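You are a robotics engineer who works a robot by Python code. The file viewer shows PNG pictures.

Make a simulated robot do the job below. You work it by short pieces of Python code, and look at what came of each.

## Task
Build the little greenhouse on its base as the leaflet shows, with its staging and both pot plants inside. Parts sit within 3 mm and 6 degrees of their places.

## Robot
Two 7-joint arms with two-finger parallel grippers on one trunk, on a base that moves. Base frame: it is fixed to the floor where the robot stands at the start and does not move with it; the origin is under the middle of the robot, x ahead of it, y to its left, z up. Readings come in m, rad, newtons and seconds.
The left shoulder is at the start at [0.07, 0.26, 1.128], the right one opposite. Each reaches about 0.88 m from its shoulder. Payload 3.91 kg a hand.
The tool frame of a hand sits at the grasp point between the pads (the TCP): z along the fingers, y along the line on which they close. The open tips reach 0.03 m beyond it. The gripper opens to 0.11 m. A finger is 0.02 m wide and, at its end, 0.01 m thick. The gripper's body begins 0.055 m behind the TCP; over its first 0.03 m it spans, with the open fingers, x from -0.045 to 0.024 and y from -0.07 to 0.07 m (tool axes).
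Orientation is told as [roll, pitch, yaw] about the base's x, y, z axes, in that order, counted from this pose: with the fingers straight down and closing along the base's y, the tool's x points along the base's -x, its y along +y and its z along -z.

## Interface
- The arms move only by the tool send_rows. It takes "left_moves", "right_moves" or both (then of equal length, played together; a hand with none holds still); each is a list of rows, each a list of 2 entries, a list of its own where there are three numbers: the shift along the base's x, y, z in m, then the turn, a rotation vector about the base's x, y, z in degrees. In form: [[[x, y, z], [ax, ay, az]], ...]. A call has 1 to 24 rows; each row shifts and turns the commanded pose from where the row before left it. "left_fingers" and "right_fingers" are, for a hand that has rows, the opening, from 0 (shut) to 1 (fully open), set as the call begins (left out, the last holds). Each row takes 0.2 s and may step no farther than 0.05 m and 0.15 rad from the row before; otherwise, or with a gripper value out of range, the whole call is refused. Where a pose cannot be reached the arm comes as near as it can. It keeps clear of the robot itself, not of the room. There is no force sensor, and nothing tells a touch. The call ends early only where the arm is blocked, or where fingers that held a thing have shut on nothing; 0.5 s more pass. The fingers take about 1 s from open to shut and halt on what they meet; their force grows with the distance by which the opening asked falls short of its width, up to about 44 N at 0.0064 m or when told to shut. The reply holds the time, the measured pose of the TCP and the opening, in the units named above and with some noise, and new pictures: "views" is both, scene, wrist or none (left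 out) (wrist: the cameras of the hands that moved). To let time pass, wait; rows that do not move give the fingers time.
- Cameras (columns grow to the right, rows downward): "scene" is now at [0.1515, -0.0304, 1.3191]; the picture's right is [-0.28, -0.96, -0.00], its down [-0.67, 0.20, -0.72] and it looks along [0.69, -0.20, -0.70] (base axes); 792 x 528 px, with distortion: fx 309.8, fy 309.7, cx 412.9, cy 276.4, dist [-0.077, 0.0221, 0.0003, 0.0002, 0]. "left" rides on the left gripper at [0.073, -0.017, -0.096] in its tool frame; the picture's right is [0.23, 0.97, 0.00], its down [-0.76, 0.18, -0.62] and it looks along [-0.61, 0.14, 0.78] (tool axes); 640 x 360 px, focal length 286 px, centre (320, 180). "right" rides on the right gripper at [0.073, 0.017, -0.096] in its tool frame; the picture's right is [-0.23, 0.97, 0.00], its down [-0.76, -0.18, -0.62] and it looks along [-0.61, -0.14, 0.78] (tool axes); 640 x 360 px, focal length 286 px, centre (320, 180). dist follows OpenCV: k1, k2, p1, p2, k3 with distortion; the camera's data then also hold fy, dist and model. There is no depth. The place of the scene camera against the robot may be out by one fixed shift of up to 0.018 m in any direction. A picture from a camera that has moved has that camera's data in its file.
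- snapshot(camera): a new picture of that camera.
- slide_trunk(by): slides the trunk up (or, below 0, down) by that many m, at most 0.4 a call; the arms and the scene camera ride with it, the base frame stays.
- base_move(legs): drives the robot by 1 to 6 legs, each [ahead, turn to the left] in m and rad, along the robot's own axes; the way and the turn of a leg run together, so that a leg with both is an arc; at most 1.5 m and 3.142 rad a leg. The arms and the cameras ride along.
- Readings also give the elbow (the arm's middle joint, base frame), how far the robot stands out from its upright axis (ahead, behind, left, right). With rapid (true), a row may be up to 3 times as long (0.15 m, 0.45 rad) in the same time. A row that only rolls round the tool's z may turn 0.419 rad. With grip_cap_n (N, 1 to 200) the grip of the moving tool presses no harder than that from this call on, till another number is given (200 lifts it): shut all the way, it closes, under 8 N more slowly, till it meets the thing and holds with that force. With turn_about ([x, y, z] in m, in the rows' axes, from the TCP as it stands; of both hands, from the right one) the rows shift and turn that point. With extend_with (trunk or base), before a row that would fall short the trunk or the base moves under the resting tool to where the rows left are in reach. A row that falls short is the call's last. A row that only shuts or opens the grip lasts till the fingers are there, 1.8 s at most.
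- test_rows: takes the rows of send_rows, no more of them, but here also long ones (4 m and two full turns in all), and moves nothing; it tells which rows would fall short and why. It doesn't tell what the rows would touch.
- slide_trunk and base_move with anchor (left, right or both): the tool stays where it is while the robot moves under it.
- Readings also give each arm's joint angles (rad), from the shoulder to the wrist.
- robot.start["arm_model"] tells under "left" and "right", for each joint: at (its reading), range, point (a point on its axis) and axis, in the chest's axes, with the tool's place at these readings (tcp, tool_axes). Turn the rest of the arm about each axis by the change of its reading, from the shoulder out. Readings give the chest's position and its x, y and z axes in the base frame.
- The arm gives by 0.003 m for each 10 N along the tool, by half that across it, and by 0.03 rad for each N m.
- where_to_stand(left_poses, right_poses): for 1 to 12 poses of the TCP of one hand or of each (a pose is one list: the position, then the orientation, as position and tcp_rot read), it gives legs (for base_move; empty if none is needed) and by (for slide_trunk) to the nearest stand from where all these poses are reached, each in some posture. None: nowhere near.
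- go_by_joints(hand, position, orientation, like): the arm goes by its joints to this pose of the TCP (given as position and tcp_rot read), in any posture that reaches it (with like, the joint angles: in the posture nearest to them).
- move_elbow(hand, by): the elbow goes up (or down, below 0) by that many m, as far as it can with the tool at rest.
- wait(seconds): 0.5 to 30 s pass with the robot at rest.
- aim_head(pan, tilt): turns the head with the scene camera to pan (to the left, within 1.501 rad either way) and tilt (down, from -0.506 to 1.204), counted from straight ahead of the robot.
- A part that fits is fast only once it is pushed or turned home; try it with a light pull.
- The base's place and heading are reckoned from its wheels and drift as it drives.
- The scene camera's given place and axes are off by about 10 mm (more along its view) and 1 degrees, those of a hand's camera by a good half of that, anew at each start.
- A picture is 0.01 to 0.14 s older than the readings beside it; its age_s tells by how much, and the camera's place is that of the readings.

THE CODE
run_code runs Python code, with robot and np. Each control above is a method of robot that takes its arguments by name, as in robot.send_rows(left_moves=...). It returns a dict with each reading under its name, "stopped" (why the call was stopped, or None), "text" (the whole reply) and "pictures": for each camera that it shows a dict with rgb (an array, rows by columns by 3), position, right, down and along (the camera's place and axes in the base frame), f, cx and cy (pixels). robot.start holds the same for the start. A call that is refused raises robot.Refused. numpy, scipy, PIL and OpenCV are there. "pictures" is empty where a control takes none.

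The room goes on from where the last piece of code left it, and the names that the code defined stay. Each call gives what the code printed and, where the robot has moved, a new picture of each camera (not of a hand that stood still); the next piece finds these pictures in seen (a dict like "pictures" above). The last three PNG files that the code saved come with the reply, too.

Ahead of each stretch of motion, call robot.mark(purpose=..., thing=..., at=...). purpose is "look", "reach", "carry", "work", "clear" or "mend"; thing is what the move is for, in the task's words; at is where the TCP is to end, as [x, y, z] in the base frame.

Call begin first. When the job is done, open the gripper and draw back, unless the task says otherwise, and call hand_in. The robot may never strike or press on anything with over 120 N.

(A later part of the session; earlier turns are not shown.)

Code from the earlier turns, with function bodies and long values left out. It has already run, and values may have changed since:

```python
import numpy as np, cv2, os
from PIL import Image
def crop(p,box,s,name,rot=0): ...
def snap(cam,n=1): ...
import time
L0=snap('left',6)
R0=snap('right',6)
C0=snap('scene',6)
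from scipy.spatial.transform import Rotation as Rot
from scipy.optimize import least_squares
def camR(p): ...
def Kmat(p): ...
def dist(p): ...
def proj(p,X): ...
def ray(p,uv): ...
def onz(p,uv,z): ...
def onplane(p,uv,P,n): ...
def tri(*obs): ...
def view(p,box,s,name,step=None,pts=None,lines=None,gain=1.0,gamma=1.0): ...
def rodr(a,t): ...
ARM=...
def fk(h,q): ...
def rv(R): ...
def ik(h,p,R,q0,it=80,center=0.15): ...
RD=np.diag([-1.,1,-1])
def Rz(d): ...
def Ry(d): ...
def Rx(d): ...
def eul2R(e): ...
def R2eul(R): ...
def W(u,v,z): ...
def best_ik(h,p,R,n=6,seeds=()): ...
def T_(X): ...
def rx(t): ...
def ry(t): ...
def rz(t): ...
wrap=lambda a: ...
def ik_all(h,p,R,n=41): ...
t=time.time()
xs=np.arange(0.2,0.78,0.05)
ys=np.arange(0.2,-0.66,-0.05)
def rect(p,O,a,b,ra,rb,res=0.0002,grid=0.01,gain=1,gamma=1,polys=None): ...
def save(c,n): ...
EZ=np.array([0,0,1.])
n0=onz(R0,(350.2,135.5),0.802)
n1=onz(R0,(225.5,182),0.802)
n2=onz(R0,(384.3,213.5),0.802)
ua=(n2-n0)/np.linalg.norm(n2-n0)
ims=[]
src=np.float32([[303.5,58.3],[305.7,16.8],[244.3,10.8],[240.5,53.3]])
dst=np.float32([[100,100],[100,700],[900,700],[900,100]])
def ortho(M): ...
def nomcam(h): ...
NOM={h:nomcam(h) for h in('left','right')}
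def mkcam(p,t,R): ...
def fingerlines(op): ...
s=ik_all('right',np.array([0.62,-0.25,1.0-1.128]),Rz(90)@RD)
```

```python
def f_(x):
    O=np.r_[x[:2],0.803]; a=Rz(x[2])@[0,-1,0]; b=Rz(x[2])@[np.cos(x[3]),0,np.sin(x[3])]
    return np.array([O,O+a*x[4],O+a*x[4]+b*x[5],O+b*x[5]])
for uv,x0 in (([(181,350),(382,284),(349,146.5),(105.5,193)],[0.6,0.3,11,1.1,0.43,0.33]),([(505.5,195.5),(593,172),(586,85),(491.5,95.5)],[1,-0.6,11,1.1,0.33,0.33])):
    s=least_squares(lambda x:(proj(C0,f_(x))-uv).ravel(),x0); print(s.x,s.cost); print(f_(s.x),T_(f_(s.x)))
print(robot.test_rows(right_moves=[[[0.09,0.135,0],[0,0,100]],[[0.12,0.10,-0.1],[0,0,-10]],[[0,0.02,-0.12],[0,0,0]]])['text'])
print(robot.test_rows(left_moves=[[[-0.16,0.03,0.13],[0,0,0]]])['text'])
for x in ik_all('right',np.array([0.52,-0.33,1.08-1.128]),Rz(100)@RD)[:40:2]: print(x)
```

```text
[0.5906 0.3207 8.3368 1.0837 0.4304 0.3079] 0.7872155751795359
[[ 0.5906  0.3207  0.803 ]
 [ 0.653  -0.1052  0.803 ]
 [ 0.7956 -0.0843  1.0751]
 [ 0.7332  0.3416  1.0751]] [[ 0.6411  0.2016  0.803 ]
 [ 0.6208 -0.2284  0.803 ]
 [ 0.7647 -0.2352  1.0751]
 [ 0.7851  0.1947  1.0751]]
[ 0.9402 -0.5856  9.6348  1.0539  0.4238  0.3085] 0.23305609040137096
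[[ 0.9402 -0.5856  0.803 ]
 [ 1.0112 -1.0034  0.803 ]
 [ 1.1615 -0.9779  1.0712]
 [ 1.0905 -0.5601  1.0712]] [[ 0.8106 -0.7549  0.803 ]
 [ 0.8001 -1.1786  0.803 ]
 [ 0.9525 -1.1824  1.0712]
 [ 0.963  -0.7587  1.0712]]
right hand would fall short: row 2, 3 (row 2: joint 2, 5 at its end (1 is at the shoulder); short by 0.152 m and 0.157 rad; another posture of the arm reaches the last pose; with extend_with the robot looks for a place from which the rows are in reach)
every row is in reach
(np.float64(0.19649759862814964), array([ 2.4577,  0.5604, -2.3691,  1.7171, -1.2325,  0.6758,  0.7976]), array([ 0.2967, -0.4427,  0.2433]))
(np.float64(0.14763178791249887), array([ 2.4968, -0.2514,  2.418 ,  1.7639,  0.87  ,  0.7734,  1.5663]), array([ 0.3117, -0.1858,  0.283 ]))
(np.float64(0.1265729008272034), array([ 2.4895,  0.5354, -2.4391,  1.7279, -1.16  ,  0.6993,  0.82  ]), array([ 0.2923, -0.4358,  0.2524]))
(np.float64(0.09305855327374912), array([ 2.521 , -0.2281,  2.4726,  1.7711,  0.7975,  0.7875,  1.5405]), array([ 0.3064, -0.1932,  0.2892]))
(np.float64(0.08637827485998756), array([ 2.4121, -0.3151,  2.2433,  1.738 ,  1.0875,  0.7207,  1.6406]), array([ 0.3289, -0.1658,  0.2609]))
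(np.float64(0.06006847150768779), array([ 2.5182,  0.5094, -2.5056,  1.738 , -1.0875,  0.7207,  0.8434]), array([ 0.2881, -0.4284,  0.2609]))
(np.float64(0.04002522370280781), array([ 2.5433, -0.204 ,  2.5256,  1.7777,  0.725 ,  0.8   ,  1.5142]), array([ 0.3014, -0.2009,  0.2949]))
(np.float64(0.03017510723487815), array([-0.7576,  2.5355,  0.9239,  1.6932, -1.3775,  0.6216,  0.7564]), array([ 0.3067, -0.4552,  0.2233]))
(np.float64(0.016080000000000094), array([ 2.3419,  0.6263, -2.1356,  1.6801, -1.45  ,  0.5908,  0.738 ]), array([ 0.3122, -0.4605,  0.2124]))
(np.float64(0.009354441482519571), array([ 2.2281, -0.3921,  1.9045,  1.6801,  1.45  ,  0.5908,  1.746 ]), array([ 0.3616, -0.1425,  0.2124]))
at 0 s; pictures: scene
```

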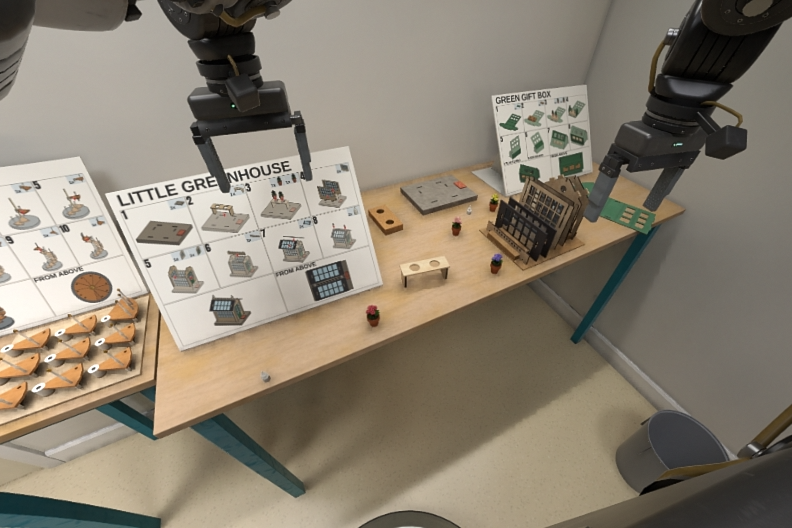

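```python
from scipy.interpolate import RegularGridInterpolator as RGI
def fam(q): return (('A' if q[1]>np.pi/2 else 'B') if q[5]>0 else ('C' if q[1]<np.pi/2 else 'D'))+('o' if q[4]<0 else 'i')
t=time.time()
gx=np.arange(-0.1,0.76,0.05); gy=np.arange(-0.95,0.06,0.05); gz=np.arange(-0.6,0.21,0.1)
r7=ARM['right']['rng'][6].copy(); ARM['right']['rng'][6]=[-9,9]
MAP={k:np.full((len(gx),len(gy),len(gz)),-0.1) for k in('Ao','Ai','Bo','Bi','Co','Ci','Do','Di')}
for i,x in enumerate(gx):
    for j,y in enumerate(gy):
        if np.hypot(x-0.07,y+0.26)>0.7: continue
        for k,z in enumerate(gz):
            for mg,q,e in ik_all('right',np.array([x,y,z]),RD,n=25):
                f=fam(q); MAP[f][i,j,k]=max(MAP[f][i,j,k],mg)
ARM['right']['rng'][6]=r7
print(time.time()-t)
IM={k:RGI((gx,gy,gz),v,bounds_error=False,fill_value=-0.2) for k,v in MAP.items()}
KP=np.array([(0.925,-0.53,0.88),(0.95,-0.53,0.945),(0.95,-0.53,1.06),(0.845,-0.535,0.945),(0.89,-0.465,1.13),(0.9,-0.605,1.13),(0.9,-0.605,0.99),(0.89,-0.465,0.99),(0.59,-0.77,0.98),(0.59,-0.74,1.13),(0.59,-0.57,0.85),(0.59,-0.57,1.0),(0.59,-0.67,0.94),(0.59,-0.67,1.05),(0.762,-0.664,0.85),(0.70,-0.486,0.85),(0.776,-0.585,0.835)])
res=[]
for Uc in (0.15,0.2,0.24,0.28):
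    ST=np.array([(Uc,Vc,hd,tz) for Vc in np.arange(-0.5,0.15,0.025) for hd in np.arange(-20,61,5) for tz in (1.05,1.128,1.2,1.3,1.4)])
    d=KP[None]-np.c_[ST[:,0],ST[:,1],ST[:,3]][:,None]; c,s=np.cos(np.radians(ST[:,2]))[:,None],np.sin(np.radians(ST[:,2]))[:,None]
    P=np.stack([c*d[...,0]+s*d[...,1],-s*d[...,0]+c*d[...,1],d[...,2]],-1)
    for f in ('Ao','Bo','Bi','Co'):
        m=IM[f](P); i=np.argmax(m.min(1)); print(f,ST[i],np.round(m[i],2))
```

```text
12.397232055664062
Ao [ 0.15  -0.075 35.     1.128] [0.21 0.2  0.19 0.48 0.15 0.2  0.36 0.38 0.33 0.15 0.36 0.14 0.23 0.12 0.67 0.52 0.64]
Bo [ 0.15  -0.225 15.     1.3  ] [-0.02 -0.07 -0.07  0.33  0.1  -0.03  0.07  0.25  0.12  0.15 -0.1  -0.1  -0.07  0.05  0.45 -0.02  0.45]
Bi [ 0.15  -0.125 35.     1.128] [0.37 0.27 0.24 0.59 0.42 0.3  0.45 0.54 0.27 0.11 0.13 0.31 0.48 0.35 0.62 0.45 0.59]
Co [ 0.15  -0.375 20.     1.4  ] [ 0.15  0.06  0.27  0.33 -0.03 -0.03  0.3   0.31  0.39 -0.01  0.56  0.27  0.43  0.19  0.59  0.56  0.58]
Ao [ 0.2   -0.025 30.     1.128] [0.29 0.28 0.24 0.48 0.15 0.3  0.41 0.38 0.38 0.21 0.35 0.13 0.25 0.14 0.67 0.5  0.64]
Bo [ 0.2 -0.5 10.   1.2] [ 0.01 -0.05 -0.08  0.33 -0.05  0.01  0.21  0.   -0.05  0.05 -0.08  0.16 -0.08  0.01  0.31  0.38  0.38]
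Bi [ 0.2  -0.05 25.    1.2 ] [0.25 0.15 0.21 0.51 0.49 0.36 0.37 0.49 0.42 0.24 0.23 0.37 0.59 0.46 0.47 0.25 0.44]
Co [ 0.2 -0.2  5.   1.4] [-0.03  0.06  0.19  0.36 -0.03  0.07  0.27  0.3   0.43 -0.01  0.61  0.35  0.52  0.25  0.54  0.56  0.58]
Ao [ 0.24   0.025 30.     1.2  ] [0.22 0.23 0.39 0.6  0.31 0.36 0.46 0.51 0.42 0.33 0.38 0.15 0.38 0.22 0.72 0.55 0.77]
Bo [ 0.24  -0.025 15.     1.4  ] [ 0.02 -0.02  0.08  0.49  0.22  0.05  0.12  0.39  0.38 -0.03  0.07  0.02  0.31  0.1   0.32  0.01  0.56]
Bi [ 0.24  -0.025 20.     1.2  ] [0.32 0.25 0.28 0.51 0.48 0.34 0.35 0.48 0.45 0.27 0.22 0.35 0.6  0.47 0.45 0.2  0.44]
Co [ 0.24 -0.45  0.    1.4 ] [-0.05 -0.03  0.12  0.23  0.01 -0.04  0.27  0.12  0.31  0.02  0.44  0.35  0.34  0.16  0.51  0.38  0.46]
Ao [ 0.28  0.05 25.    1.2 ] [0.24 0.27 0.38 0.58 0.3  0.38 0.48 0.5  0.47 0.36 0.42 0.17 0.41 0.25 0.78 0.57 0.77]
Bo [ 0.28   0.025 10.     1.4  ] [-0.02 -0.02  0.09  0.48  0.22  0.02  0.08  0.39  0.43  0.08  0.32  0.19  0.52  0.15  0.2   0.1   0.49]
Bi [ 0.28   0.025 15.     1.2  ] [0.33 0.27 0.28 0.5  0.47 0.29 0.3  0.48 0.44 0.22 0.43 0.44 0.61 0.46 0.43 0.25 0.44]
Co [  0.28  -0.3  -10.     1.4 ] [ 0.06  0.06  0.26  0.27 -0.05 -0.03  0.27  0.18  0.4   0.12  0.46  0.26  0.42  0.22  0.54  0.46  0.5 ]
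at 0 s; pictures: none, as the robot has not moved
```

```python
def roofpose(side,end,al,cam,Hc=np.array([0.895,-0.535,0.965]),yaw=3,beta=38):
    # side -1 front, +1 back ; end +1 left, -1 right ; al from down-slope ; cam +1 outer
    b=np.radians(beta); s=Rz(yaw)@np.array([side*np.cos(b),0,-np.sin(b)]); a=Rz(yaw)@np.array([0,-end,0.])
    t=np.sin(np.radians(al))*a+np.cos(np.radians(al))*s; x=cam*(-np.cos(np.radians(al))*a+np.sin(np.radians(al))*s)
    tip=Hc+Rz(yaw)@np.array([side*0.036,end*0.078,0]); return tip-0.03*t,np.array([x,np.cross(t,x),t]).T
def fams(st,p,R,h='right'):
    o={}
    for mg,q,e in ik_all(h,Rz(-st[2])@(p-[st[0],st[1],st[3]]),Rz(-st[2])@R):
        k=('A' if q[1]>np.pi/2 else 'B')+('+' if q[2]>0 else '-')+('u' if q[5]>0 else 'd')
        if k not in o: o[k]='%.2f e%s'%(mg,np.round(Rz(st[2])@e+[st[0],st[1],st[3]],2))
    return o
for st in [(0.24,0.0,30,1.2),(0.24,-0.05,20,1.2)]:
    print(st)
    for side,end in ((-1,1),(1,1),(1,-1)):
        for al in (30,45,60,90,130):
            for cam in (1,-1):
                print(side,end,al,cam,fams(st,*roofpose(side,end,al,cam)))
```

```text
(0.24, 0.0, 30, 1.2)
-1 1 30 1 {'B+u': '0.60 e[ 0.81 -0.17  1.22]'}
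-1 1 30 -1 {'B+u': '0.60 e[ 0.81 -0.17  1.22]'}
-1 1 45 1 {'B+u': '0.57 e[ 0.79 -0.09  1.16]'}
-1 1 45 -1 {'B+u': '0.57 e[ 0.79 -0.09  1.16]'}
-1 1 60 1 {'B+u': '0.45 e[ 0.78 -0.04  1.18]'}
-1 1 60 -1 {'B+u': '0.45 e[ 0.78 -0.04  1.18]'}
-1 1 90 1 {'B+u': '0.34 e[ 0.63 -0.08  0.9 ]'}
-1 1 90 -1 {'B+u': '0.34 e[ 0.63 -0.08  0.9 ]'}
-1 1 130 1 {'B+u': '0.52 e[ 0.46 -0.25  0.83]', 'B+d': '0.09 e[ 0.48 -0.33  0.85]'}
-1 1 130 -1 {'B+u': '0.52 e[ 0.46 -0.25  0.83]', 'B+d': '0.09 e[ 0.48 -0.33  0.85]'}
1 1 30 1 {'B+d': '0.42 e[ 0.58 -0.31  0.87]', 'A-d': '0.42 e[ 0.63 -0.51  1.27]'}
1 1 30 -1 {'B+d': '0.42 e[ 0.58 -0.31  0.87]', 'A-d': '0.42 e[ 0.63 -0.51  1.27]'}
1 1 45 1 {'B+d': '0.43 e[ 0.78 -0.03  1.21]', 'B-d': '0.28 e[ 0.61 -0.52  1.13]', 'A-d': '0.22 e[ 0.76 -0.32  1.33]', 'A+d': '0.09 e[ 0.75 -0.35  1.31]'}
1 1 45 -1 {'B+d': '0.43 e[ 0.78 -0.03  1.21]', 'B-d': '0.28 e[ 0.61 -0.52  1.13]', 'A-d': '0.22 e[ 0.76 -0.32  1.33]', 'A+d': '0.09 e[ 0.75 -0.35  1.31]'}
1 1 60 1 {'B+d': '0.39 e[ 0.65 -0.08  0.91]', 'B-d': '0.06 e[ 0.62 -0.49  1.08]'}
1 1 60 -1 {'B+d': '0.33 e[ 0.77 -0.02  1.19]', 'B-d': '0.06 e[ 0.62 -0.49  1.08]'}
1 1 90 1 {'B+u': '0.41 e[ 0.68 -0.07  0.94]'}
1 1 90 -1 {'B+u': '0.35 e[ 0.76 -0.02  1.12]'}
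1 1 130 1 {'B+u': '0.16 e[ 0.76 -0.2   1.02]'}
1 1 130 -1 {'B+u': '0.14 e[ 0.76 -0.21  1.01]'}
1 -1 30 1 {'A-u': '0.56 e[ 0.57 -0.54  1.18]', 'B-u': '0.34 e[ 0.6  -0.53  1.13]', 'B+d': '0.12 e[ 0.68 -0.47  1.13]', 'B+u': '0.10 e[ 0.62 -0.52  1.18]'}
1 -1 30 -1 {'A-u': '0.42 e[ 0.61 -0.53  1.18]', 'B-u': '0.34 e[ 0.6  -0.53  1.13]', 'B+d': '0.12 e[ 0.68 -0.47  1.13]', 'B+u': '0.10 e[ 0.62 -0.52  1.18]'}
1 -1 45 1 {}
1 -1 45 -1 {}
1 -1 60 1 {}
1 -1 60 -1 {}
1 -1 90 1 {}
1 -1 90 -1 {}
1 -1 130 1 {}
1 -1 130 -1 {}
(0.24, -0.05, 20, 1.2)
-1 1 30 1 {'B+u': '0.34 e[ 0.77 -0.24  1.24]'}
-1 1 30 -1 {'B+u': '0.34 e[ 0.77 -0.24  1.24]'}
-1 1 45 1 {'B+u': '0.38 e[ 0.76 -0.16  1.18]'}
-1 1 45 -1 {'B+u': '0.38 e[ 0.76 -0.16  1.18]'}
-1 1 60 1 {'B+u': '0.23 e[ 0.74 -0.1   1.2 ]'}
-1 1 60 -1 {'B+u': '0.23 e[ 0.74 -0.1   1.2 ]'}
-1 1 90 1 {'B+u': '0.17 e[ 0.6  -0.12  0.92]'}
-1 1 90 -1 {'B+u': '0.17 e[ 0.6  -0.12  0.92]'}
-1 1 130 1 {'B+u': '0.45 e[ 0.46 -0.27  0.83]', 'B-u': '0.16 e[ 0.48 -0.33  0.83]'}
-1 1 130 -1 {'B+u': '0.45 e[ 0.46 -0.27  0.83]', 'B-u': '0.16 e[ 0.48 -0.33  0.83]'}
1 1 30 1 {'B+d': '0.39 e[ 0.54 -0.51  0.94]', 'B-d': '0.39 e[ 0.55 -0.53  0.97]', 'A+d': '0.23 e[ 0.7  -0.45  1.34]', 'A-d': '0.05 e[ 0.72 -0.39  1.36]'}
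1 1 30 -1 {'B+d': '0.39 e[ 0.54 -0.51  0.94]', 'B-d': '0.39 e[ 0.55 -0.53  0.97]', 'A+d': '0.23 e[ 0.7  -0.45  1.34]', 'A-d': '0.05 e[ 0.72 -0.39  1.36]'}
1 1 45 1 {'B+d': '0.23 e[ 0.62 -0.15  0.92]', 'B-d': '0.16 e[ 0.6  -0.54  1.04]', 'A+d': '0.01 e[ 0.75 -0.36  1.31]'}
1 1 45 -1 {'B-d': '0.16 e[ 0.6  -0.54  1.04]', 'B+d': '0.16 e[ 0.72 -0.08  1.25]', 'A+d': '0.01 e[ 0.75 -0.36  1.31]'}
1 1 60 1 {'B+d': '0.23 e[ 0.62 -0.15  0.92]'}
1 1 60 -1 {'B+d': '0.13 e[ 0.71 -0.07  1.23]'}
1 1 90 1 {'B+u': '0.23 e[ 0.67 -0.13  0.97]'}
1 1 90 -1 {'B+u': '0.23 e[ 0.67 -0.13  0.97]'}
1 1 130 1 {}
1 1 130 -1 {}
1 -1 30 1 {'A-u': '0.91 e[ 0.52 -0.63  1.2 ]', 'B+u': '0.60 e[ 0.53 -0.62  1.16]'}
1 -1 30 -1 {'A-u': '0.60 e[ 0.57 -0.61  1.23]', 'B+u': '0.38 e[ 0.54 -0.62  1.15]'}
1 -1 45 1 {'B-u': '0.60 e[ 0.58 -0.6   1.16]', 'B+d': '0.13 e[ 0.63 -0.55  1.09]'}
1 -1 45 -1 {'B-u': '0.47 e[ 0.59 -0.59  1.13]', 'B+d': '0.13 e[ 0.63 -0.55  1.09]'}
1 -1 60 1 {}
1 -1 60 -1 {}
1 -1 90 1 {}
1 -1 90 -1 {}
1 -1 130 1 {}
1 -1 130 -1 {}
at 0 s; pictures: none, as the robot has not moved
```

```python
import pickle
LOG=[]; PIC={}; CMD={}; STAND=[0]
def clean(r): return {k:v for k,v in r.items() if k not in('pictures','text')}
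def log(r,quiet=False):
    global LAST
    LAST=clean(r); LAST['stand']=STAND[0]; LOG.append(LAST)
    if r['stopped'] : print('STOPPED',r['text'])
    if not quiet: print('t',r['t'],'R',np.array(r['right_position']),np.degrees(r['right_tcp_rot']).round(2),'op',r['right_opening'],'q',np.array(r['right_joint angles']).round(2),'chest',r['chest position'])
    return r
def pose_read(r,h): return np.array(r[h+'_position'],float),eul2R(r[h+'_tcp_rot'])
def pose_fk(r,h):
    x,R,_,_=fk(h,r[h+'_joint angles']); C=ortho(np.array(r['chest axes'],float).T); return C@x+r['chest position'],C@R
def pose_cam(p,h):
    R=camR(p)@NOM[h][1].T; return np.array(p['position'])-R@NOM[h][0],R
def shot(name,cam='right',n=5):
    p=snap(cam,n); p['rd']=LAST; p['cam']=cam; p['name']=name; p['stand']=STAND[0]
    if cam in CMD: p['cmd']=(CMD[cam][0].copy(),CMD[cam][1].copy())
    PIC[name]=p; return p
log(robot.start)
for n,p,c in(('R0',R0,'right'),('L0',L0,'left'),('C0',C0,'scene')): p.update(rd=LAST,cam=c,name=n,stand=0); PIC[n]=p
robot.mark(purpose='reach',thing='staging',at=[0.65,-0.205,0.87])
log(robot.slide_trunk(by=0.072))
shot('R1');shot('C1','scene');shot('L1','left')
STAND[0]=1
r=log(robot.base_move(legs=[[0.06,0.0],[0.04,0.30]]))
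print(r['text'])
shot('R2');shot('C2','scene');shot('L2','left');
```

```text
t 0.0 R [ 0.4314 -0.465   1.0885] [0.   0.   0.06] op 0.1098 q [-0.32  2.38  0.34  1.89 -1.19  0.68  2.3 ] chest [-0.0001, -0.0004, 1.1282]
t 1.4 R [ 0.4312 -0.4636  1.1578] [0.   0.11 0.06] op 0.1098 q [-0.32  2.38  0.34  1.89 -1.19  0.68  2.31] chest [0.0012, -0.0007, 1.1999]
t 4.1 R [ 0.6523 -0.3081  1.1597] [ 0.   -0.11 17.36] op 0.1098 q [-0.32  2.38  0.34  1.89 -1.19  0.68  2.3 ] chest [0.1039, 0.0063, 1.1994]
t: 4.1
left_position: [0.6731, 0.2336, 1.1872]
left_tcp_rot: [0.0, 0.001, 0.303]
left_opening: 0.11
left_joint angles: [2.204, -0.281, -2.414, 0.726, -1.454, 1.141, 2.361]
left_elbow: [0.4178, 0.2489, 1.3954]
right_position: [0.6523, -0.3081, 1.1597]
right_tcp_rot: [0.0, -0.002, 0.303]
right_opening: 0.1098
right_joint angles: [-0.318, 2.381, 0.342, 1.892, -1.19, 0.681, 2.304]
right_elbow: [0.4309, -0.4282, 1.4596]
trunk travel left (down, up): [-0.71, 0.23]
robot x, y, heading: [0.1026, -0.0001, 0.301]
stands out: [0.666, 0.284, 0.33, 0.597]
chest position: [0.1039, 0.0063, 1.1994]
chest axes: [[0.9545, 0.2981, -0.0007], [-0.2981, 0.9545, 0.001], [0.001, -0.0007, 1.0]]
head pan, tilt: [-0.288, 0.773]
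at 4 s; pictures: scene, right, left
```

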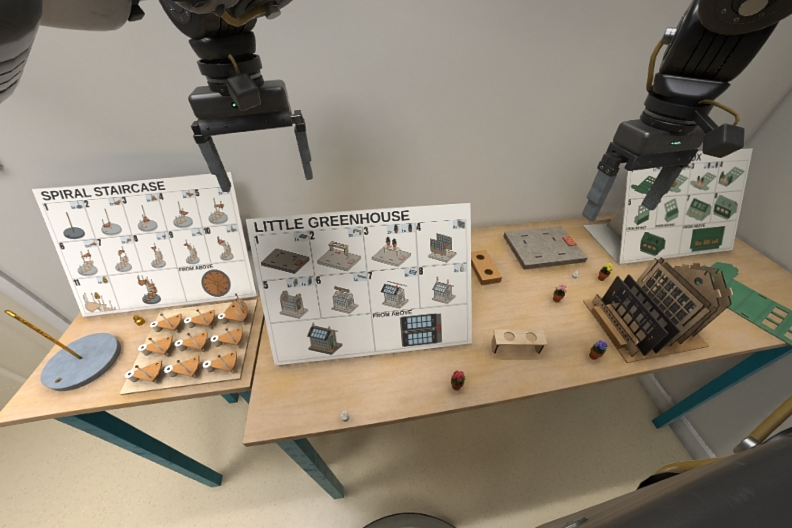

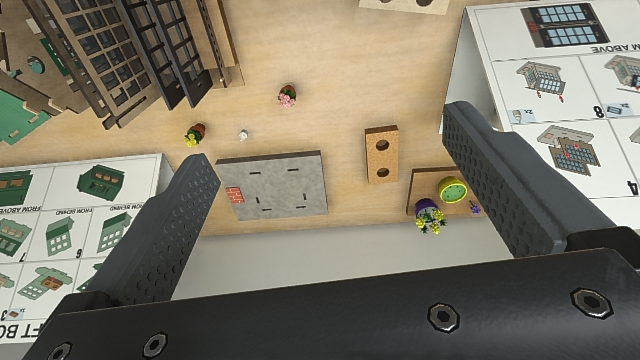

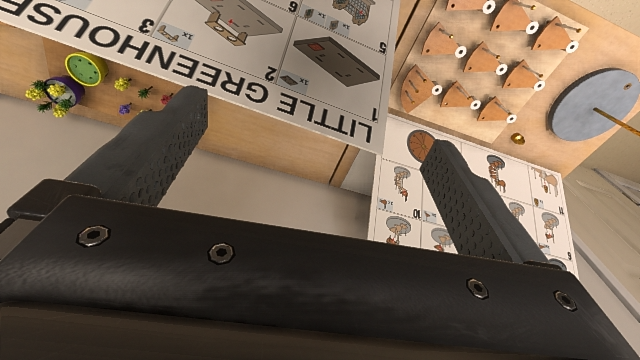

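```python
crop(PIC['R2'],(170,70,500,250),4.5,'a.png',2)
c=view(PIC['R2'],(0,0,260,150),5.5,None,gamma=0.7,step=1000); save(np.rot90(c,2),'b.png')
crop(PIC['L2'],(0,0,400,160),3.8,'c.png',2)
```

```text
at 4 s; pictures: a.png, b.png, c.png
```

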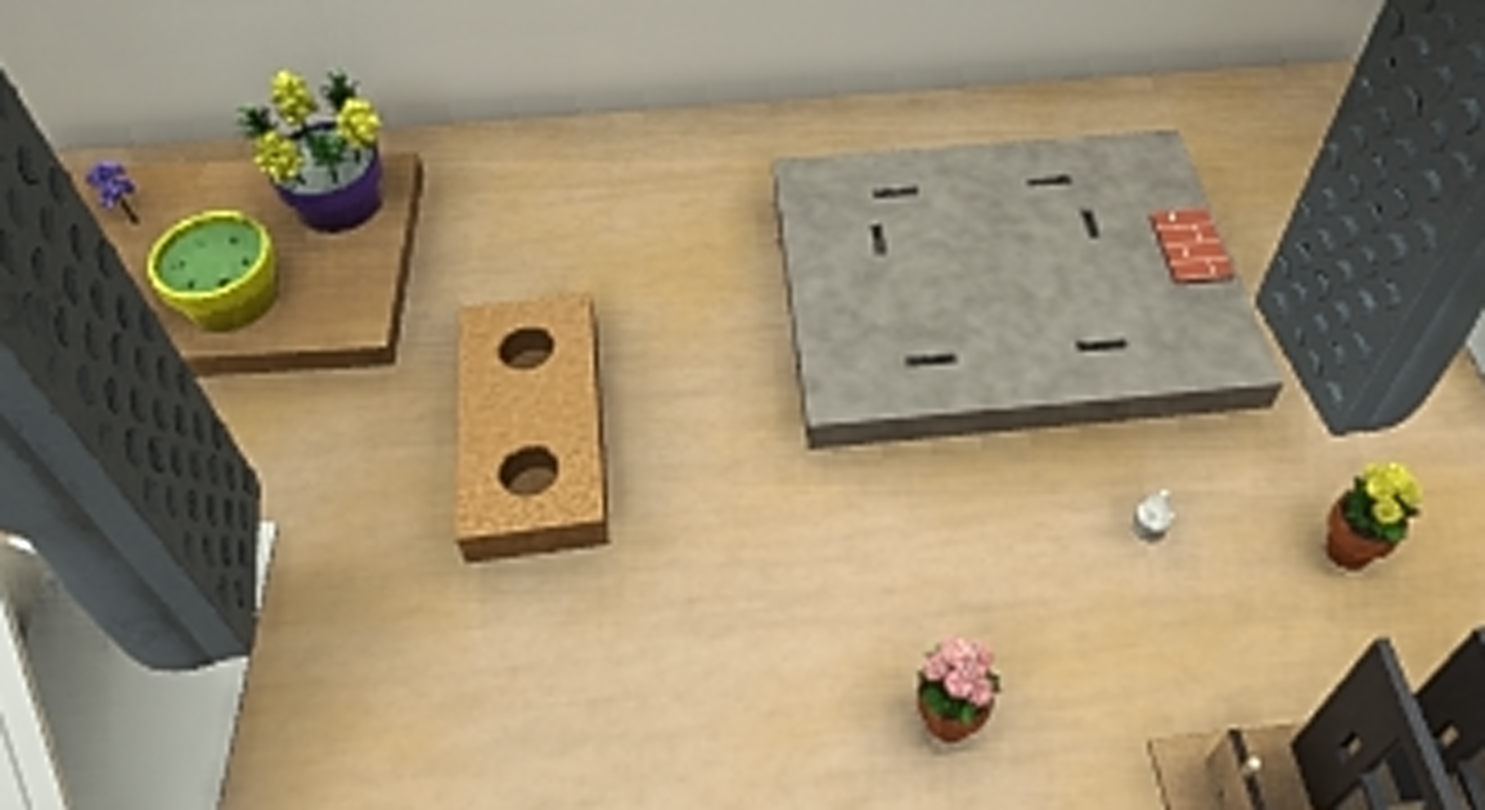

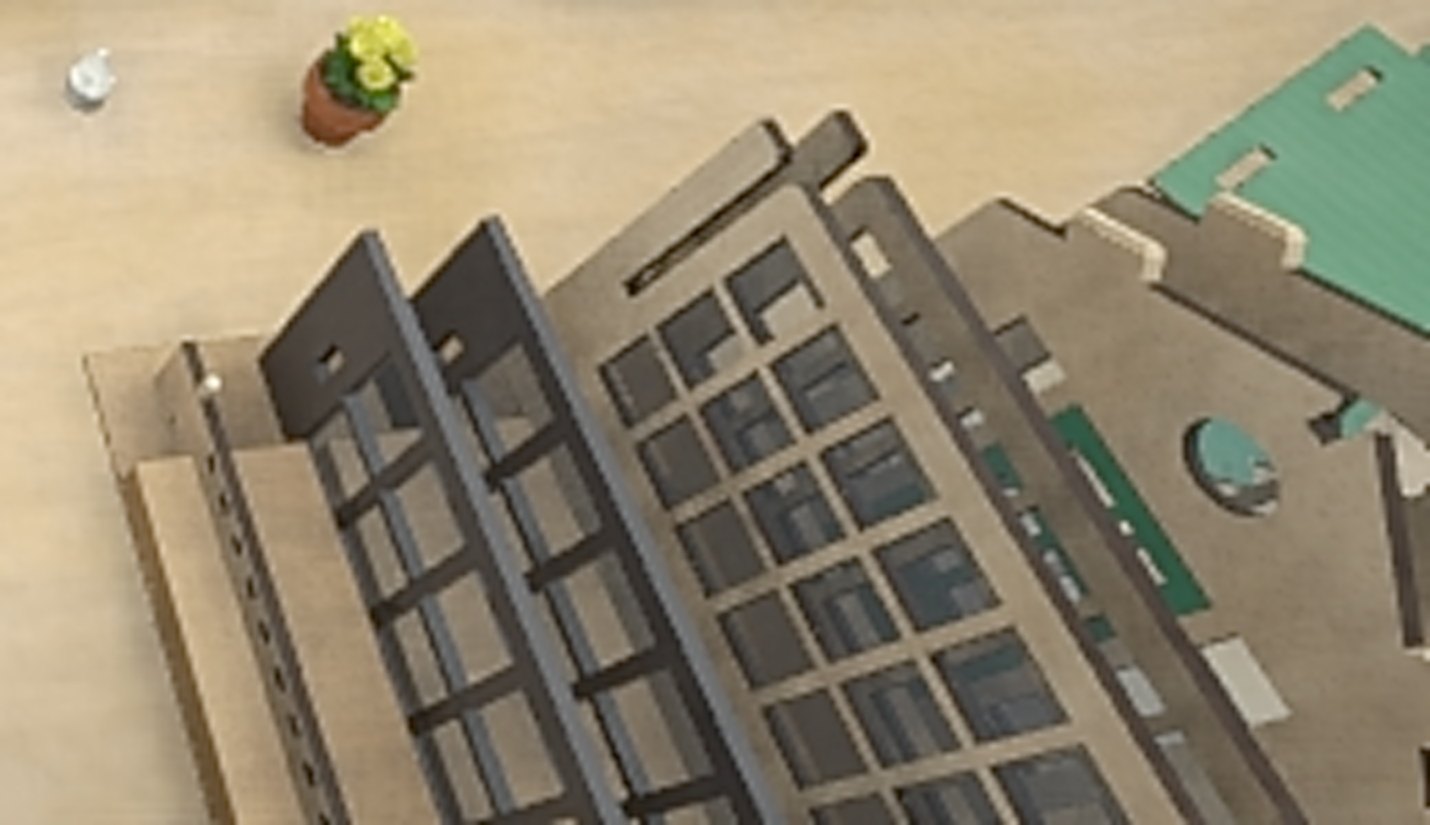

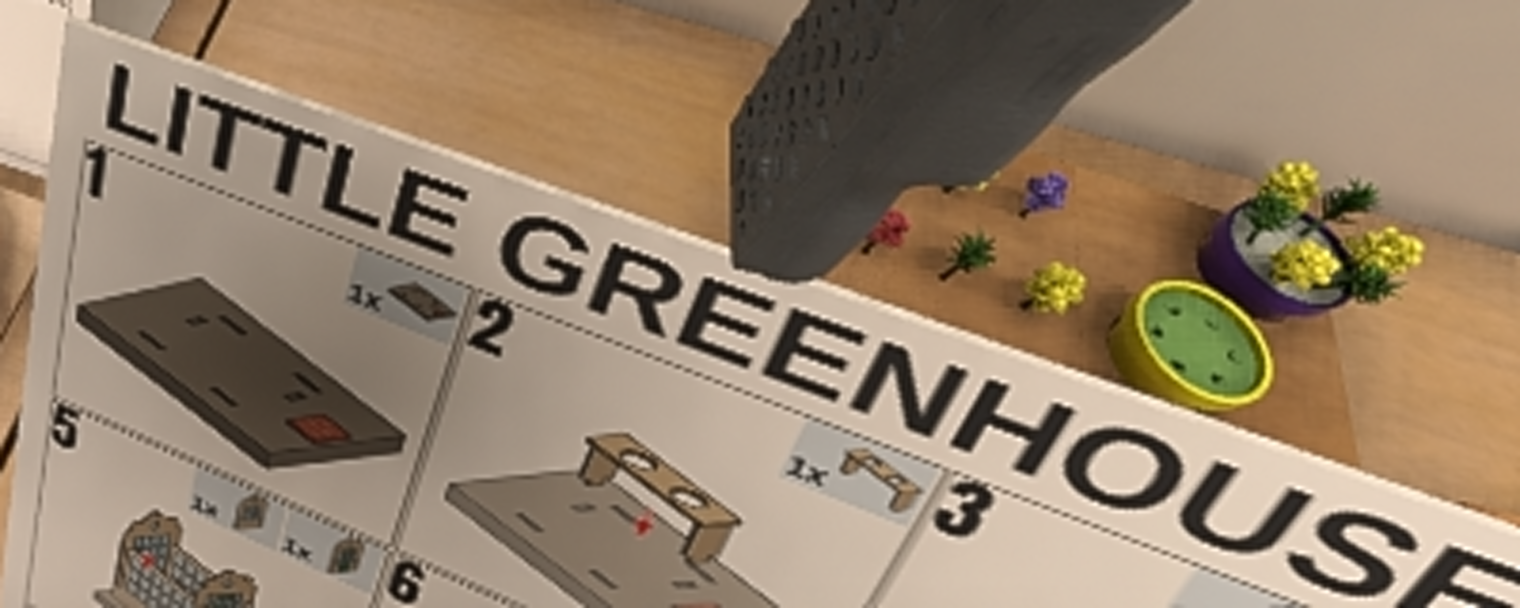

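```python
im=PIC['L0']['rgb']
for n,(u,v) in dict(iconA=(292,223),iconB=(261,220),left=(312,198),right=(299,193)).items():
    print(n)
    for y in range(v+3,v-5,-1): print(' '.join('%3d,%3d,%3d|'%tuple(im[y,x]) if im[y,x].max()<90 else '     .      ' for x in range(u+4,u-5,-1)))
crop(PIC['L1'],(230,90,370,190),10,'a.png',2)
crop(PIC['R2'],(490,40,640,200),7,'b.png',2)
```

```text
iconA
     .            .            .            .            .            .            .            .            .      
     .            .            .            .            .            .            .            .            .      
     .            .            .            .            .            .            .            .            .      
     .            .            .            .        59, 52, 45|  79, 72, 64|      .            .            .      
     .            .        82, 76, 70|  28, 23, 19|  26, 21, 17|  28, 23, 19|  63, 57, 52|      .            .      
     .        72, 66, 59|  24, 19, 14|  32, 28, 24|  37, 33, 30|  34, 30, 27|  25, 20, 16|  42, 35, 29|      .      
     .        74, 70, 61|  25, 23, 15|  35, 33, 28|  38, 35, 31|  37, 33, 30|  31, 26, 22|  77, 72, 65|      .      
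     .            .        65, 67, 52|  37, 38, 27|  35, 34, 28|  33, 30, 26|  65, 62, 56|      .            .      
iconB
     .            .            .            .            .        86, 79, 71|  72, 66, 58|  61, 54, 46|  59, 52, 44|
     .            .            .            .            .            .            .            .            .      
     .            .            .        81, 74, 68|  41, 35, 29|  51, 45, 39|      .            .            .      
     .        83, 76, 67|  61, 55, 49|  29, 24, 19|  33, 28, 24|  30, 25, 21|  34, 28, 23|  72, 66, 59|      .      
     .        61, 56, 47|  23, 19, 11|  35, 31, 25|  39, 35, 30|  37, 31, 28|  30, 25, 20|  52, 46, 39|      .      
     .            .        52, 53, 40|  32, 32, 22|  37, 34, 28|  37, 32, 28|  59, 55, 49|      .            .      
     .        80, 84, 64|  78, 86, 63|  45, 49, 33|  36, 35, 26|  35, 33, 25|  35, 33, 24|  80, 78, 67|  82, 77, 66|
 77, 75, 59|  49, 56, 32|  76, 86, 60|  34, 41, 22|  31, 33, 21|  36, 37, 25|  30, 33, 18|  63, 64, 48|      .      
left
     .            .            .            .            .            .            .            .            .      
     .            .            .            .        28, 18,  8|  59, 48, 38|      .            .            .      
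     .        89, 75, 61|  71, 60, 49|  32, 24, 16|  33, 26, 20|  31, 24, 18|  45, 34, 25|  85, 71, 58|      .      
     .        68, 56, 43|  24, 18,  8|  34, 29, 23|  40, 34, 31|  37, 31, 27|  29, 20, 13|  67, 55, 43|      .      
     .            .        58, 56, 42|  31, 29, 20|  37, 33, 28|  36, 30, 26|  63, 55, 48|      .            .      
     .        57, 58, 34|  68, 74, 51|  35, 39, 24|  36, 35, 27|  35, 31, 25|  34, 29, 20|  61, 54, 41|      .      
     .        71, 75, 48|      .        43, 50, 30|  32, 33, 22|  34, 34, 24|  34, 33, 20|  54, 50, 34|      .      
     .        57, 56, 35|  46, 52, 30|  54, 60, 42|  36, 39, 26|  50, 53, 40|  61, 64, 47|  75, 75, 55|      .      
right
     .            .            .            .            .            .            .            .            .      
     .            .            .        72, 60, 49|  58, 46, 35|      .            .            .            .      
     .            .        41, 32, 23|  29, 22, 15|  30, 23, 17|  31, 22, 15|  76, 66, 54|      .            .      
     .        25, 17,  7|  31, 25, 19|  38, 33, 29|  38, 33, 30|  34, 29, 24|  29, 21, 13|  77, 65, 52|      .      
     .        50, 47, 34|  32, 30, 21|  36, 33, 29|  37, 34, 30|  41, 36, 32|  82, 76, 68|      .            .      
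     .        62, 64, 44|  38, 41, 26|  34, 34, 25|  36, 35, 29|  34, 32, 25|  35, 31, 21|  53, 45, 32|      .      
 70, 67, 46|  73, 80, 55|  62, 70, 48|  34, 37, 24|  33, 34, 24|  35, 37, 24|  31, 31, 16|  76, 70, 54|      .      
 72, 68, 49|  44, 49, 26|  66, 73, 53|  37, 41, 26|  35, 38, 25|  66, 71, 54|  64, 68, 48|      .            .
at 4 s; pictures: a.png, b.png
```

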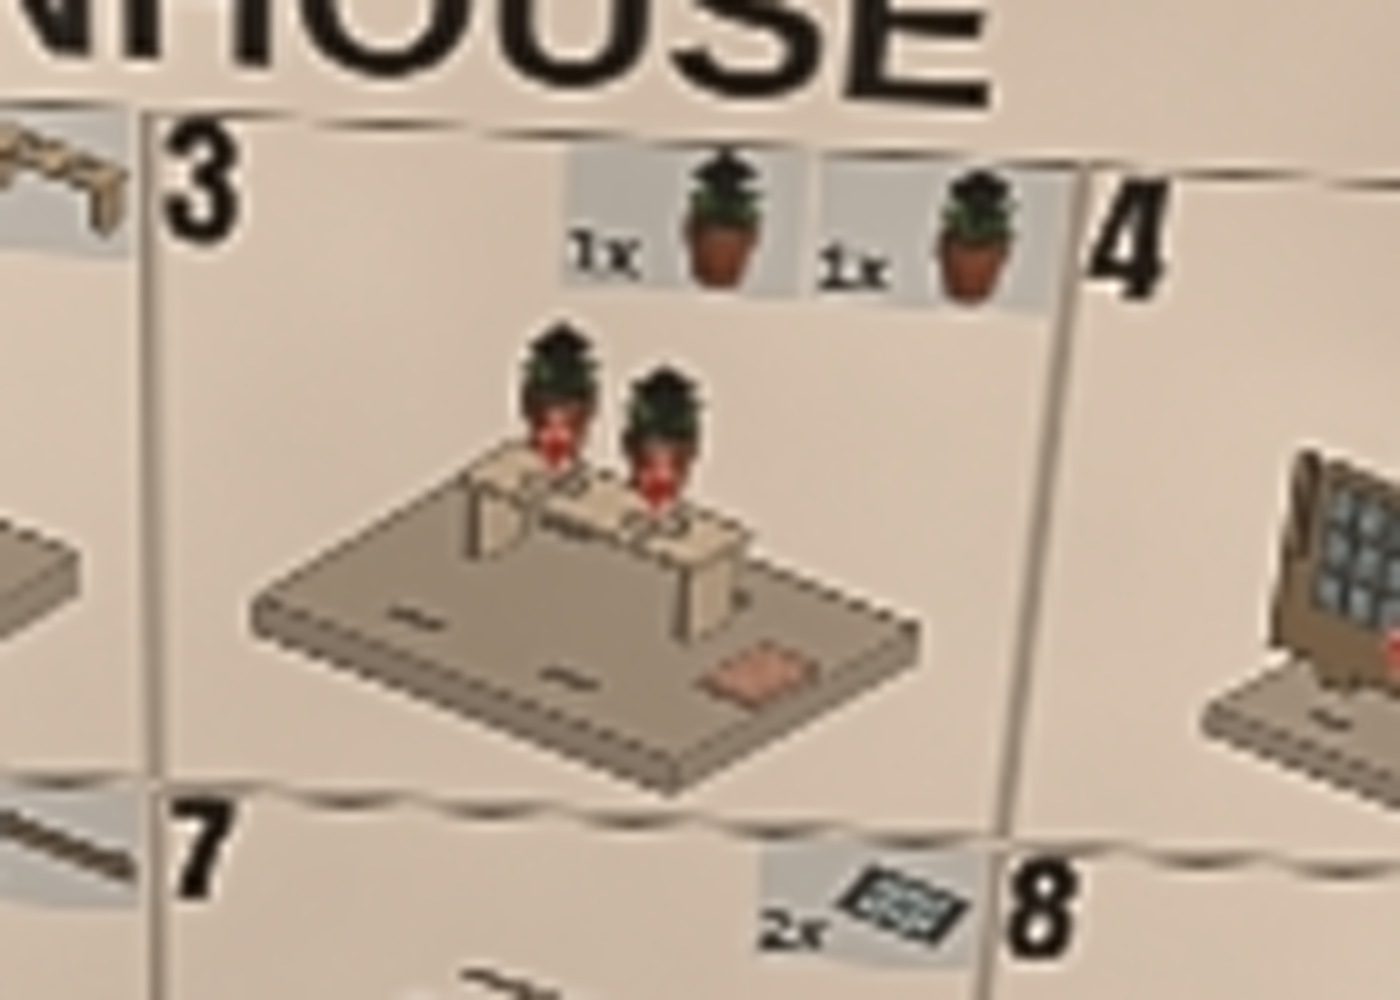

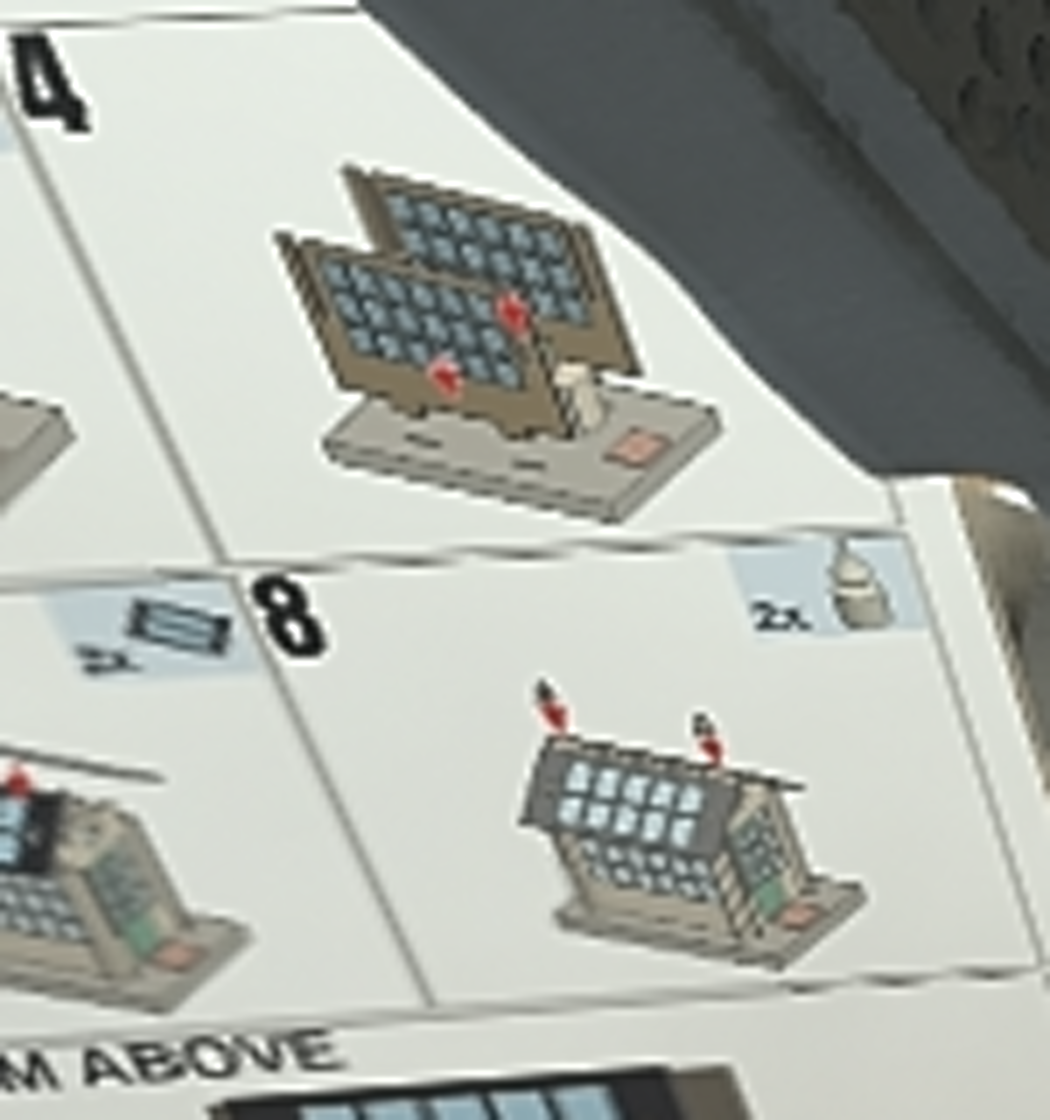

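```python
def chest(r=None):
    r=r or LAST; return np.array(r['chest position'],float),ortho(np.array(r['chest axes'],float).T)
def ikw(p,R,h='right',n=41):
    c,C=chest(); return [(mg,q,C@e+c) for mg,q,e in ik_all(h,C.T@(np.array(p)-c),C.T@R,n)]
for P in ([0.62,-0.29,1.14],[0.64,-0.23,1.0],[0.64,-0.215,0.87]):
    s=[x for x in ikw(P,Rz(90)@RD) if fam(x[1])=='Bi']; print(P,s[0])
qB=[x for x in ikw([0.62,-0.29,1.14],Rz(90)@RD) if fam(x[1])=='Bi'][0][1]
q0=np.array(LAST['right_joint angles']); c,C=chest()
for a in np.linspace(0,1,9):
    x,R,P,A=fk('right',q0+(qB-q0)*a); print(C@x+c,C@R[:,2],C@P[3]+c)
```

```text
[0.62, -0.29, 1.14] (np.float64(0.2888627374090027), array([ 2.638 , -0.1016,  2.2768,  2.0929,  0.58  ,  0.6842,  1.4896]), array([ 0.4352, -0.1473,  1.521 ]))
[0.64, -0.23, 1.0] (np.float64(0.21646913934961903), array([ 2.2593, -0.185 ,  2.3442,  2.1192,  0.725 ,  0.2989,  1.6519]), array([ 0.5242, -0.085 ,  1.4211]))
[0.64, -0.215, 0.87] (np.float64(0.19024220808140951), array([ 1.9005, -0.2112,  2.3575,  2.0245,  0.7975,  0.0111,  1.759 ]), array([ 0.5759, -0.0581,  1.2994]))
[ 0.653  -0.3074  1.1593] [-0.0008  0.0012 -1.    ] [ 0.4341 -0.4284  1.457 ]
[ 0.6504 -0.2383  1.3298] [ 0.3972  0.5937 -0.6998] [ 0.3597 -0.5256  1.3964]
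[ 0.5237 -0.2581  1.5233] [ 0.402   0.9155 -0.016 ] [ 0.3393 -0.5774  1.2931]
[ 0.3076 -0.376   1.5927] [-0.056   0.8387  0.5417] [ 0.3836 -0.5756  1.1964]
[ 0.1368 -0.5274  1.4697] [-0.6617  0.479   0.5769] [ 0.4718 -0.5244  1.154 ]
[ 0.1339 -0.6204  1.2352] [-0.9897  0.0893  0.1119] [ 0.5594 -0.4381  1.1899]
[ 0.2984 -0.5981  1.0531] [-0.8604 -0.1256 -0.4939] [ 0.5973 -0.3362  1.2935]
[ 0.5065 -0.4693  1.0311] [-0.4345 -0.1231 -0.8922] [ 0.5547 -0.236   1.4225]
[ 0.62   -0.2899  1.1404] [ 0.0003 -0.0001 -1.    ] [ 0.4351 -0.1473  1.5213]
at 4 s; pictures: none, as the robot has not moved
```

```python
def goj(h,p,R,like=None):
    kw={} if like is None else dict(like=[float(v) for v in like])
    r=robot.go_by_joints(hand=h,position=[float(v) for v in p],orientation=[float(v) for v in R2eul(R)],**kw)
    CMD[h]=(np.array(p,float),R.copy()); return log(r)
try:
    r=goj('right',[0.62,-0.29,1.14],Rz(90)@RD,qB); print(r['text']); shot('R3'); shot('C3','scene')
except robot.Refused as e: print('refused',e)
```

```text
refused it found no way there; nothing moved
at 4 s; pictures: scene
```

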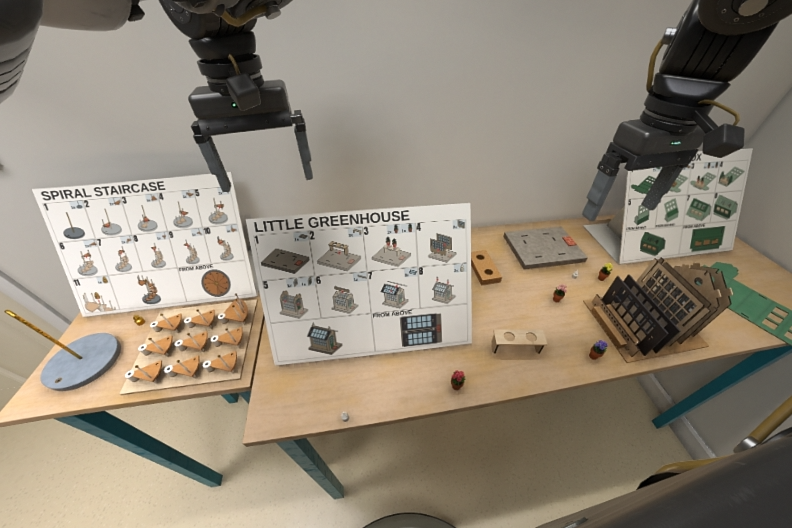

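```python
for P in ([0.64,-0.23,1.0],[0.64,-0.215,0.92],[0.64,-0.215,0.865]):
    s=[x for x in ikw(P,Rz(90)@RD) if x[1][1]>1.57]; print(P,s[:1])
print(robot.test_rows(right_moves=[[[-0.012,0.08,-0.16],[0,0,72.7]],[[0,0.015,-0.135],[0,0,0]]])['text'])
print(pose_read(LAST,'right')[0],pose_fk(LAST,'right')[0],pose_cam(PIC['R2'],'right')[0])
```

```text
[0.64, -0.23, 1.0] [(np.float64(0.28865281563695566), array([-0.8633,  2.2536,  0.7545,  2.1017, -1.16  ,  0.2497,  1.39  ]), array([ 0.5308, -0.4264,  1.3473]))]
[0.64, -0.215, 0.92] [(np.float64(0.16249086584432115), array([-0.9894,  2.3802,  0.5507,  2.0759, -0.87  ,  0.0983,  1.4372]), array([ 0.5637, -0.3837,  1.3331]))]
[0.64, -0.215, 0.865] [(np.float64(0.06786255898341498), array([-1.0841,  2.4786,  0.396 ,  2.0245, -0.6525,  0.0216,  1.4399]), array([ 0.5853, -0.3499,  1.3163]))]
every row is in reach
[ 0.6523 -0.3081  1.1597] [ 0.653  -0.3074  1.1593] [ 0.6516 -0.3084  1.1574]
at 4 s; pictures: scene
```

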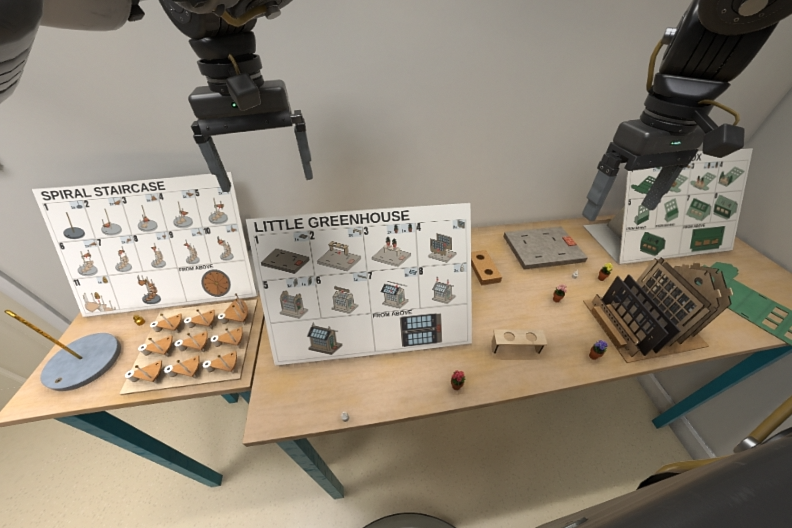

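```python
from scipy.spatial.transform import Slerp
def fused(r,h):
    a,Ra=pose_read(r,h); b,Rb=pose_fk(r,h); return (a+b)/2,ortho(Ra+Rb)
def mkrows(h,wps,v=0.03,w=0.11,n=None,blend=0.25,start=None):
    p0,R0_=start or CMD[h]; P=[p0]; Rs=[R0_]
    for p,R in wps: P.append(np.array(p,float)); Rs.append(Rs[-1] if R is None else R)
    P=np.array(P); RR=Rot.from_matrix(Rs)
    L=np.array([max(np.linalg.norm(P[i+1]-P[i])/v,(RR[i+1]*RR[i].inv()).magnitude()/w,1e-6) for i in range(len(P)-1)]); s=np.r_[0,np.cumsum(L)]
    if n is None: n=int(np.ceil(s[-1]+(1.2 if s[-1]>1.5 else 0)))
    wt=np.ones(n)
    if n>=3: wt[0]=wt[-1]=0.4
    u=np.clip(np.r_[0,np.cumsum(wt)]/wt.sum()*s[-1],0,s[-1])
    X=np.stack([np.interp(u,s,P[:,k]) for k in range(3)],1); Q=Slerp(s,RR)(u)
    if len(P)>2 and n>3 and blend: X[1:-1]=X[1:-1]+blend*0.5*(X[:-2]+X[2:]-2*X[1:-1])*np.r_[0,np.ones(n-3),0][:,None]
    return [[(X[i+1]-X[i]).tolist(),np.degrees((Q[i+1]*Q[i].inv()).as_rotvec()).tolist()] for i in range(n)],(P[-1],Rs[-1])
def send(h,rows,fingers=None,quiet=False,**kw):
    for i in range(0,len(rows),24):
        a={h+'_moves':rows[i:i+24]}; a.update(kw)
        if fingers is not None: a[h+'_fingers']=float(np.clip(fingers/0.11,0,1))
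        r=robot.send_rows(**a); log(r,quiet)
        p,R=CMD[h]
        for d,w in rows[i:i+24]: p=p+d; R=Rot.from_rotvec(np.radians(w)).as_matrix()@R
        CMD[h]=(p,R); LAST['cmd_'+h]=CMD[h]
        if r['stopped'] or 'short' in r['text']: print('NOTE',r['text']); break
    f,Rf=fused(r,h)
    if not quiet: print('   meas-cmd mm',((f-CMD[h][0])*1000).round(1),'deg',np.degrees(rv(Rf@CMD[h][1].T)).round(2))
    return r
def go(wps,fingers=None,h='right',v=0.03,w=0.11,n=None,test=True,**kw):
    rows,end=mkrows(h,wps,v,w,n)
    if test:
        tr=rows if len(rows)<=24 else mkrows(h,wps,v,w,24)[0]
        t=robot.test_rows(**{h+'_moves':tr})['text']
        if 'every row is in reach' not in t: print(t); raise RuntimeError('not in reach')
    return send(h,rows,fingers,**kw)
CMD['right']=(np.array([0.6523,-0.308,1.159]),Rz(17.3)@RD)
go([([0.63,-0.26,1.03],Rz(78)@RD)],w=0.14)
shot('R3');shot('C3','scene');
```

```text
t 6.4 R [ 0.6285 -0.2591  1.0295] [ 0.06  0.17 77.81] op 0.1098 q [-0.57  2.36  0.36  2.14 -0.92  0.35  1.57] chest [0.1023, 0.0073, 1.199]
   meas-cmd mm [-1.5  1.1 -0.5] deg [-0.14  0.07 -0.21]
at 6 s; pictures: scene, right
```

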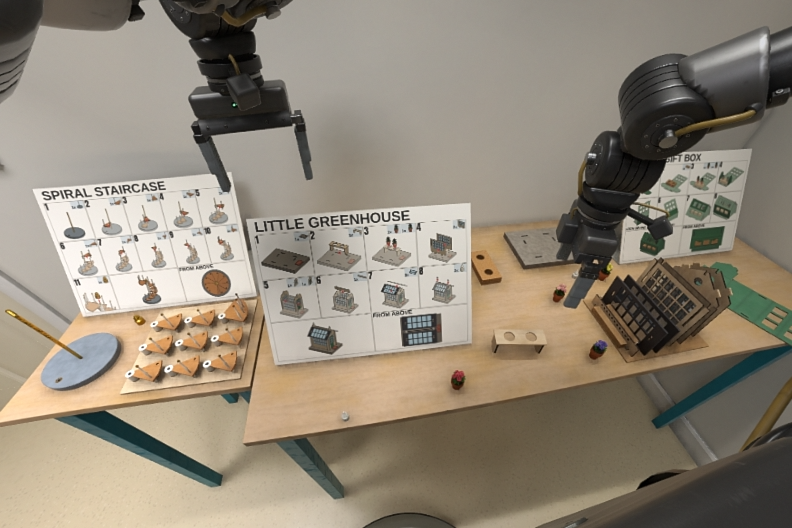

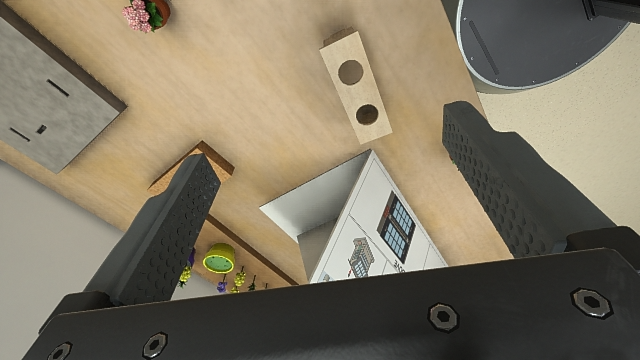

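```python
a=view(PIC['R3'],(0,0,420,215),3.6,'a.png')
b=view(PIC['R2'],(200,115,420,230),6.5,'b.png')
c=view(PIC['R1'],(200,70,640,260),3.5,'c.png')
```

```text
at 6 s; pictures: a.png, b.png, c.png
```

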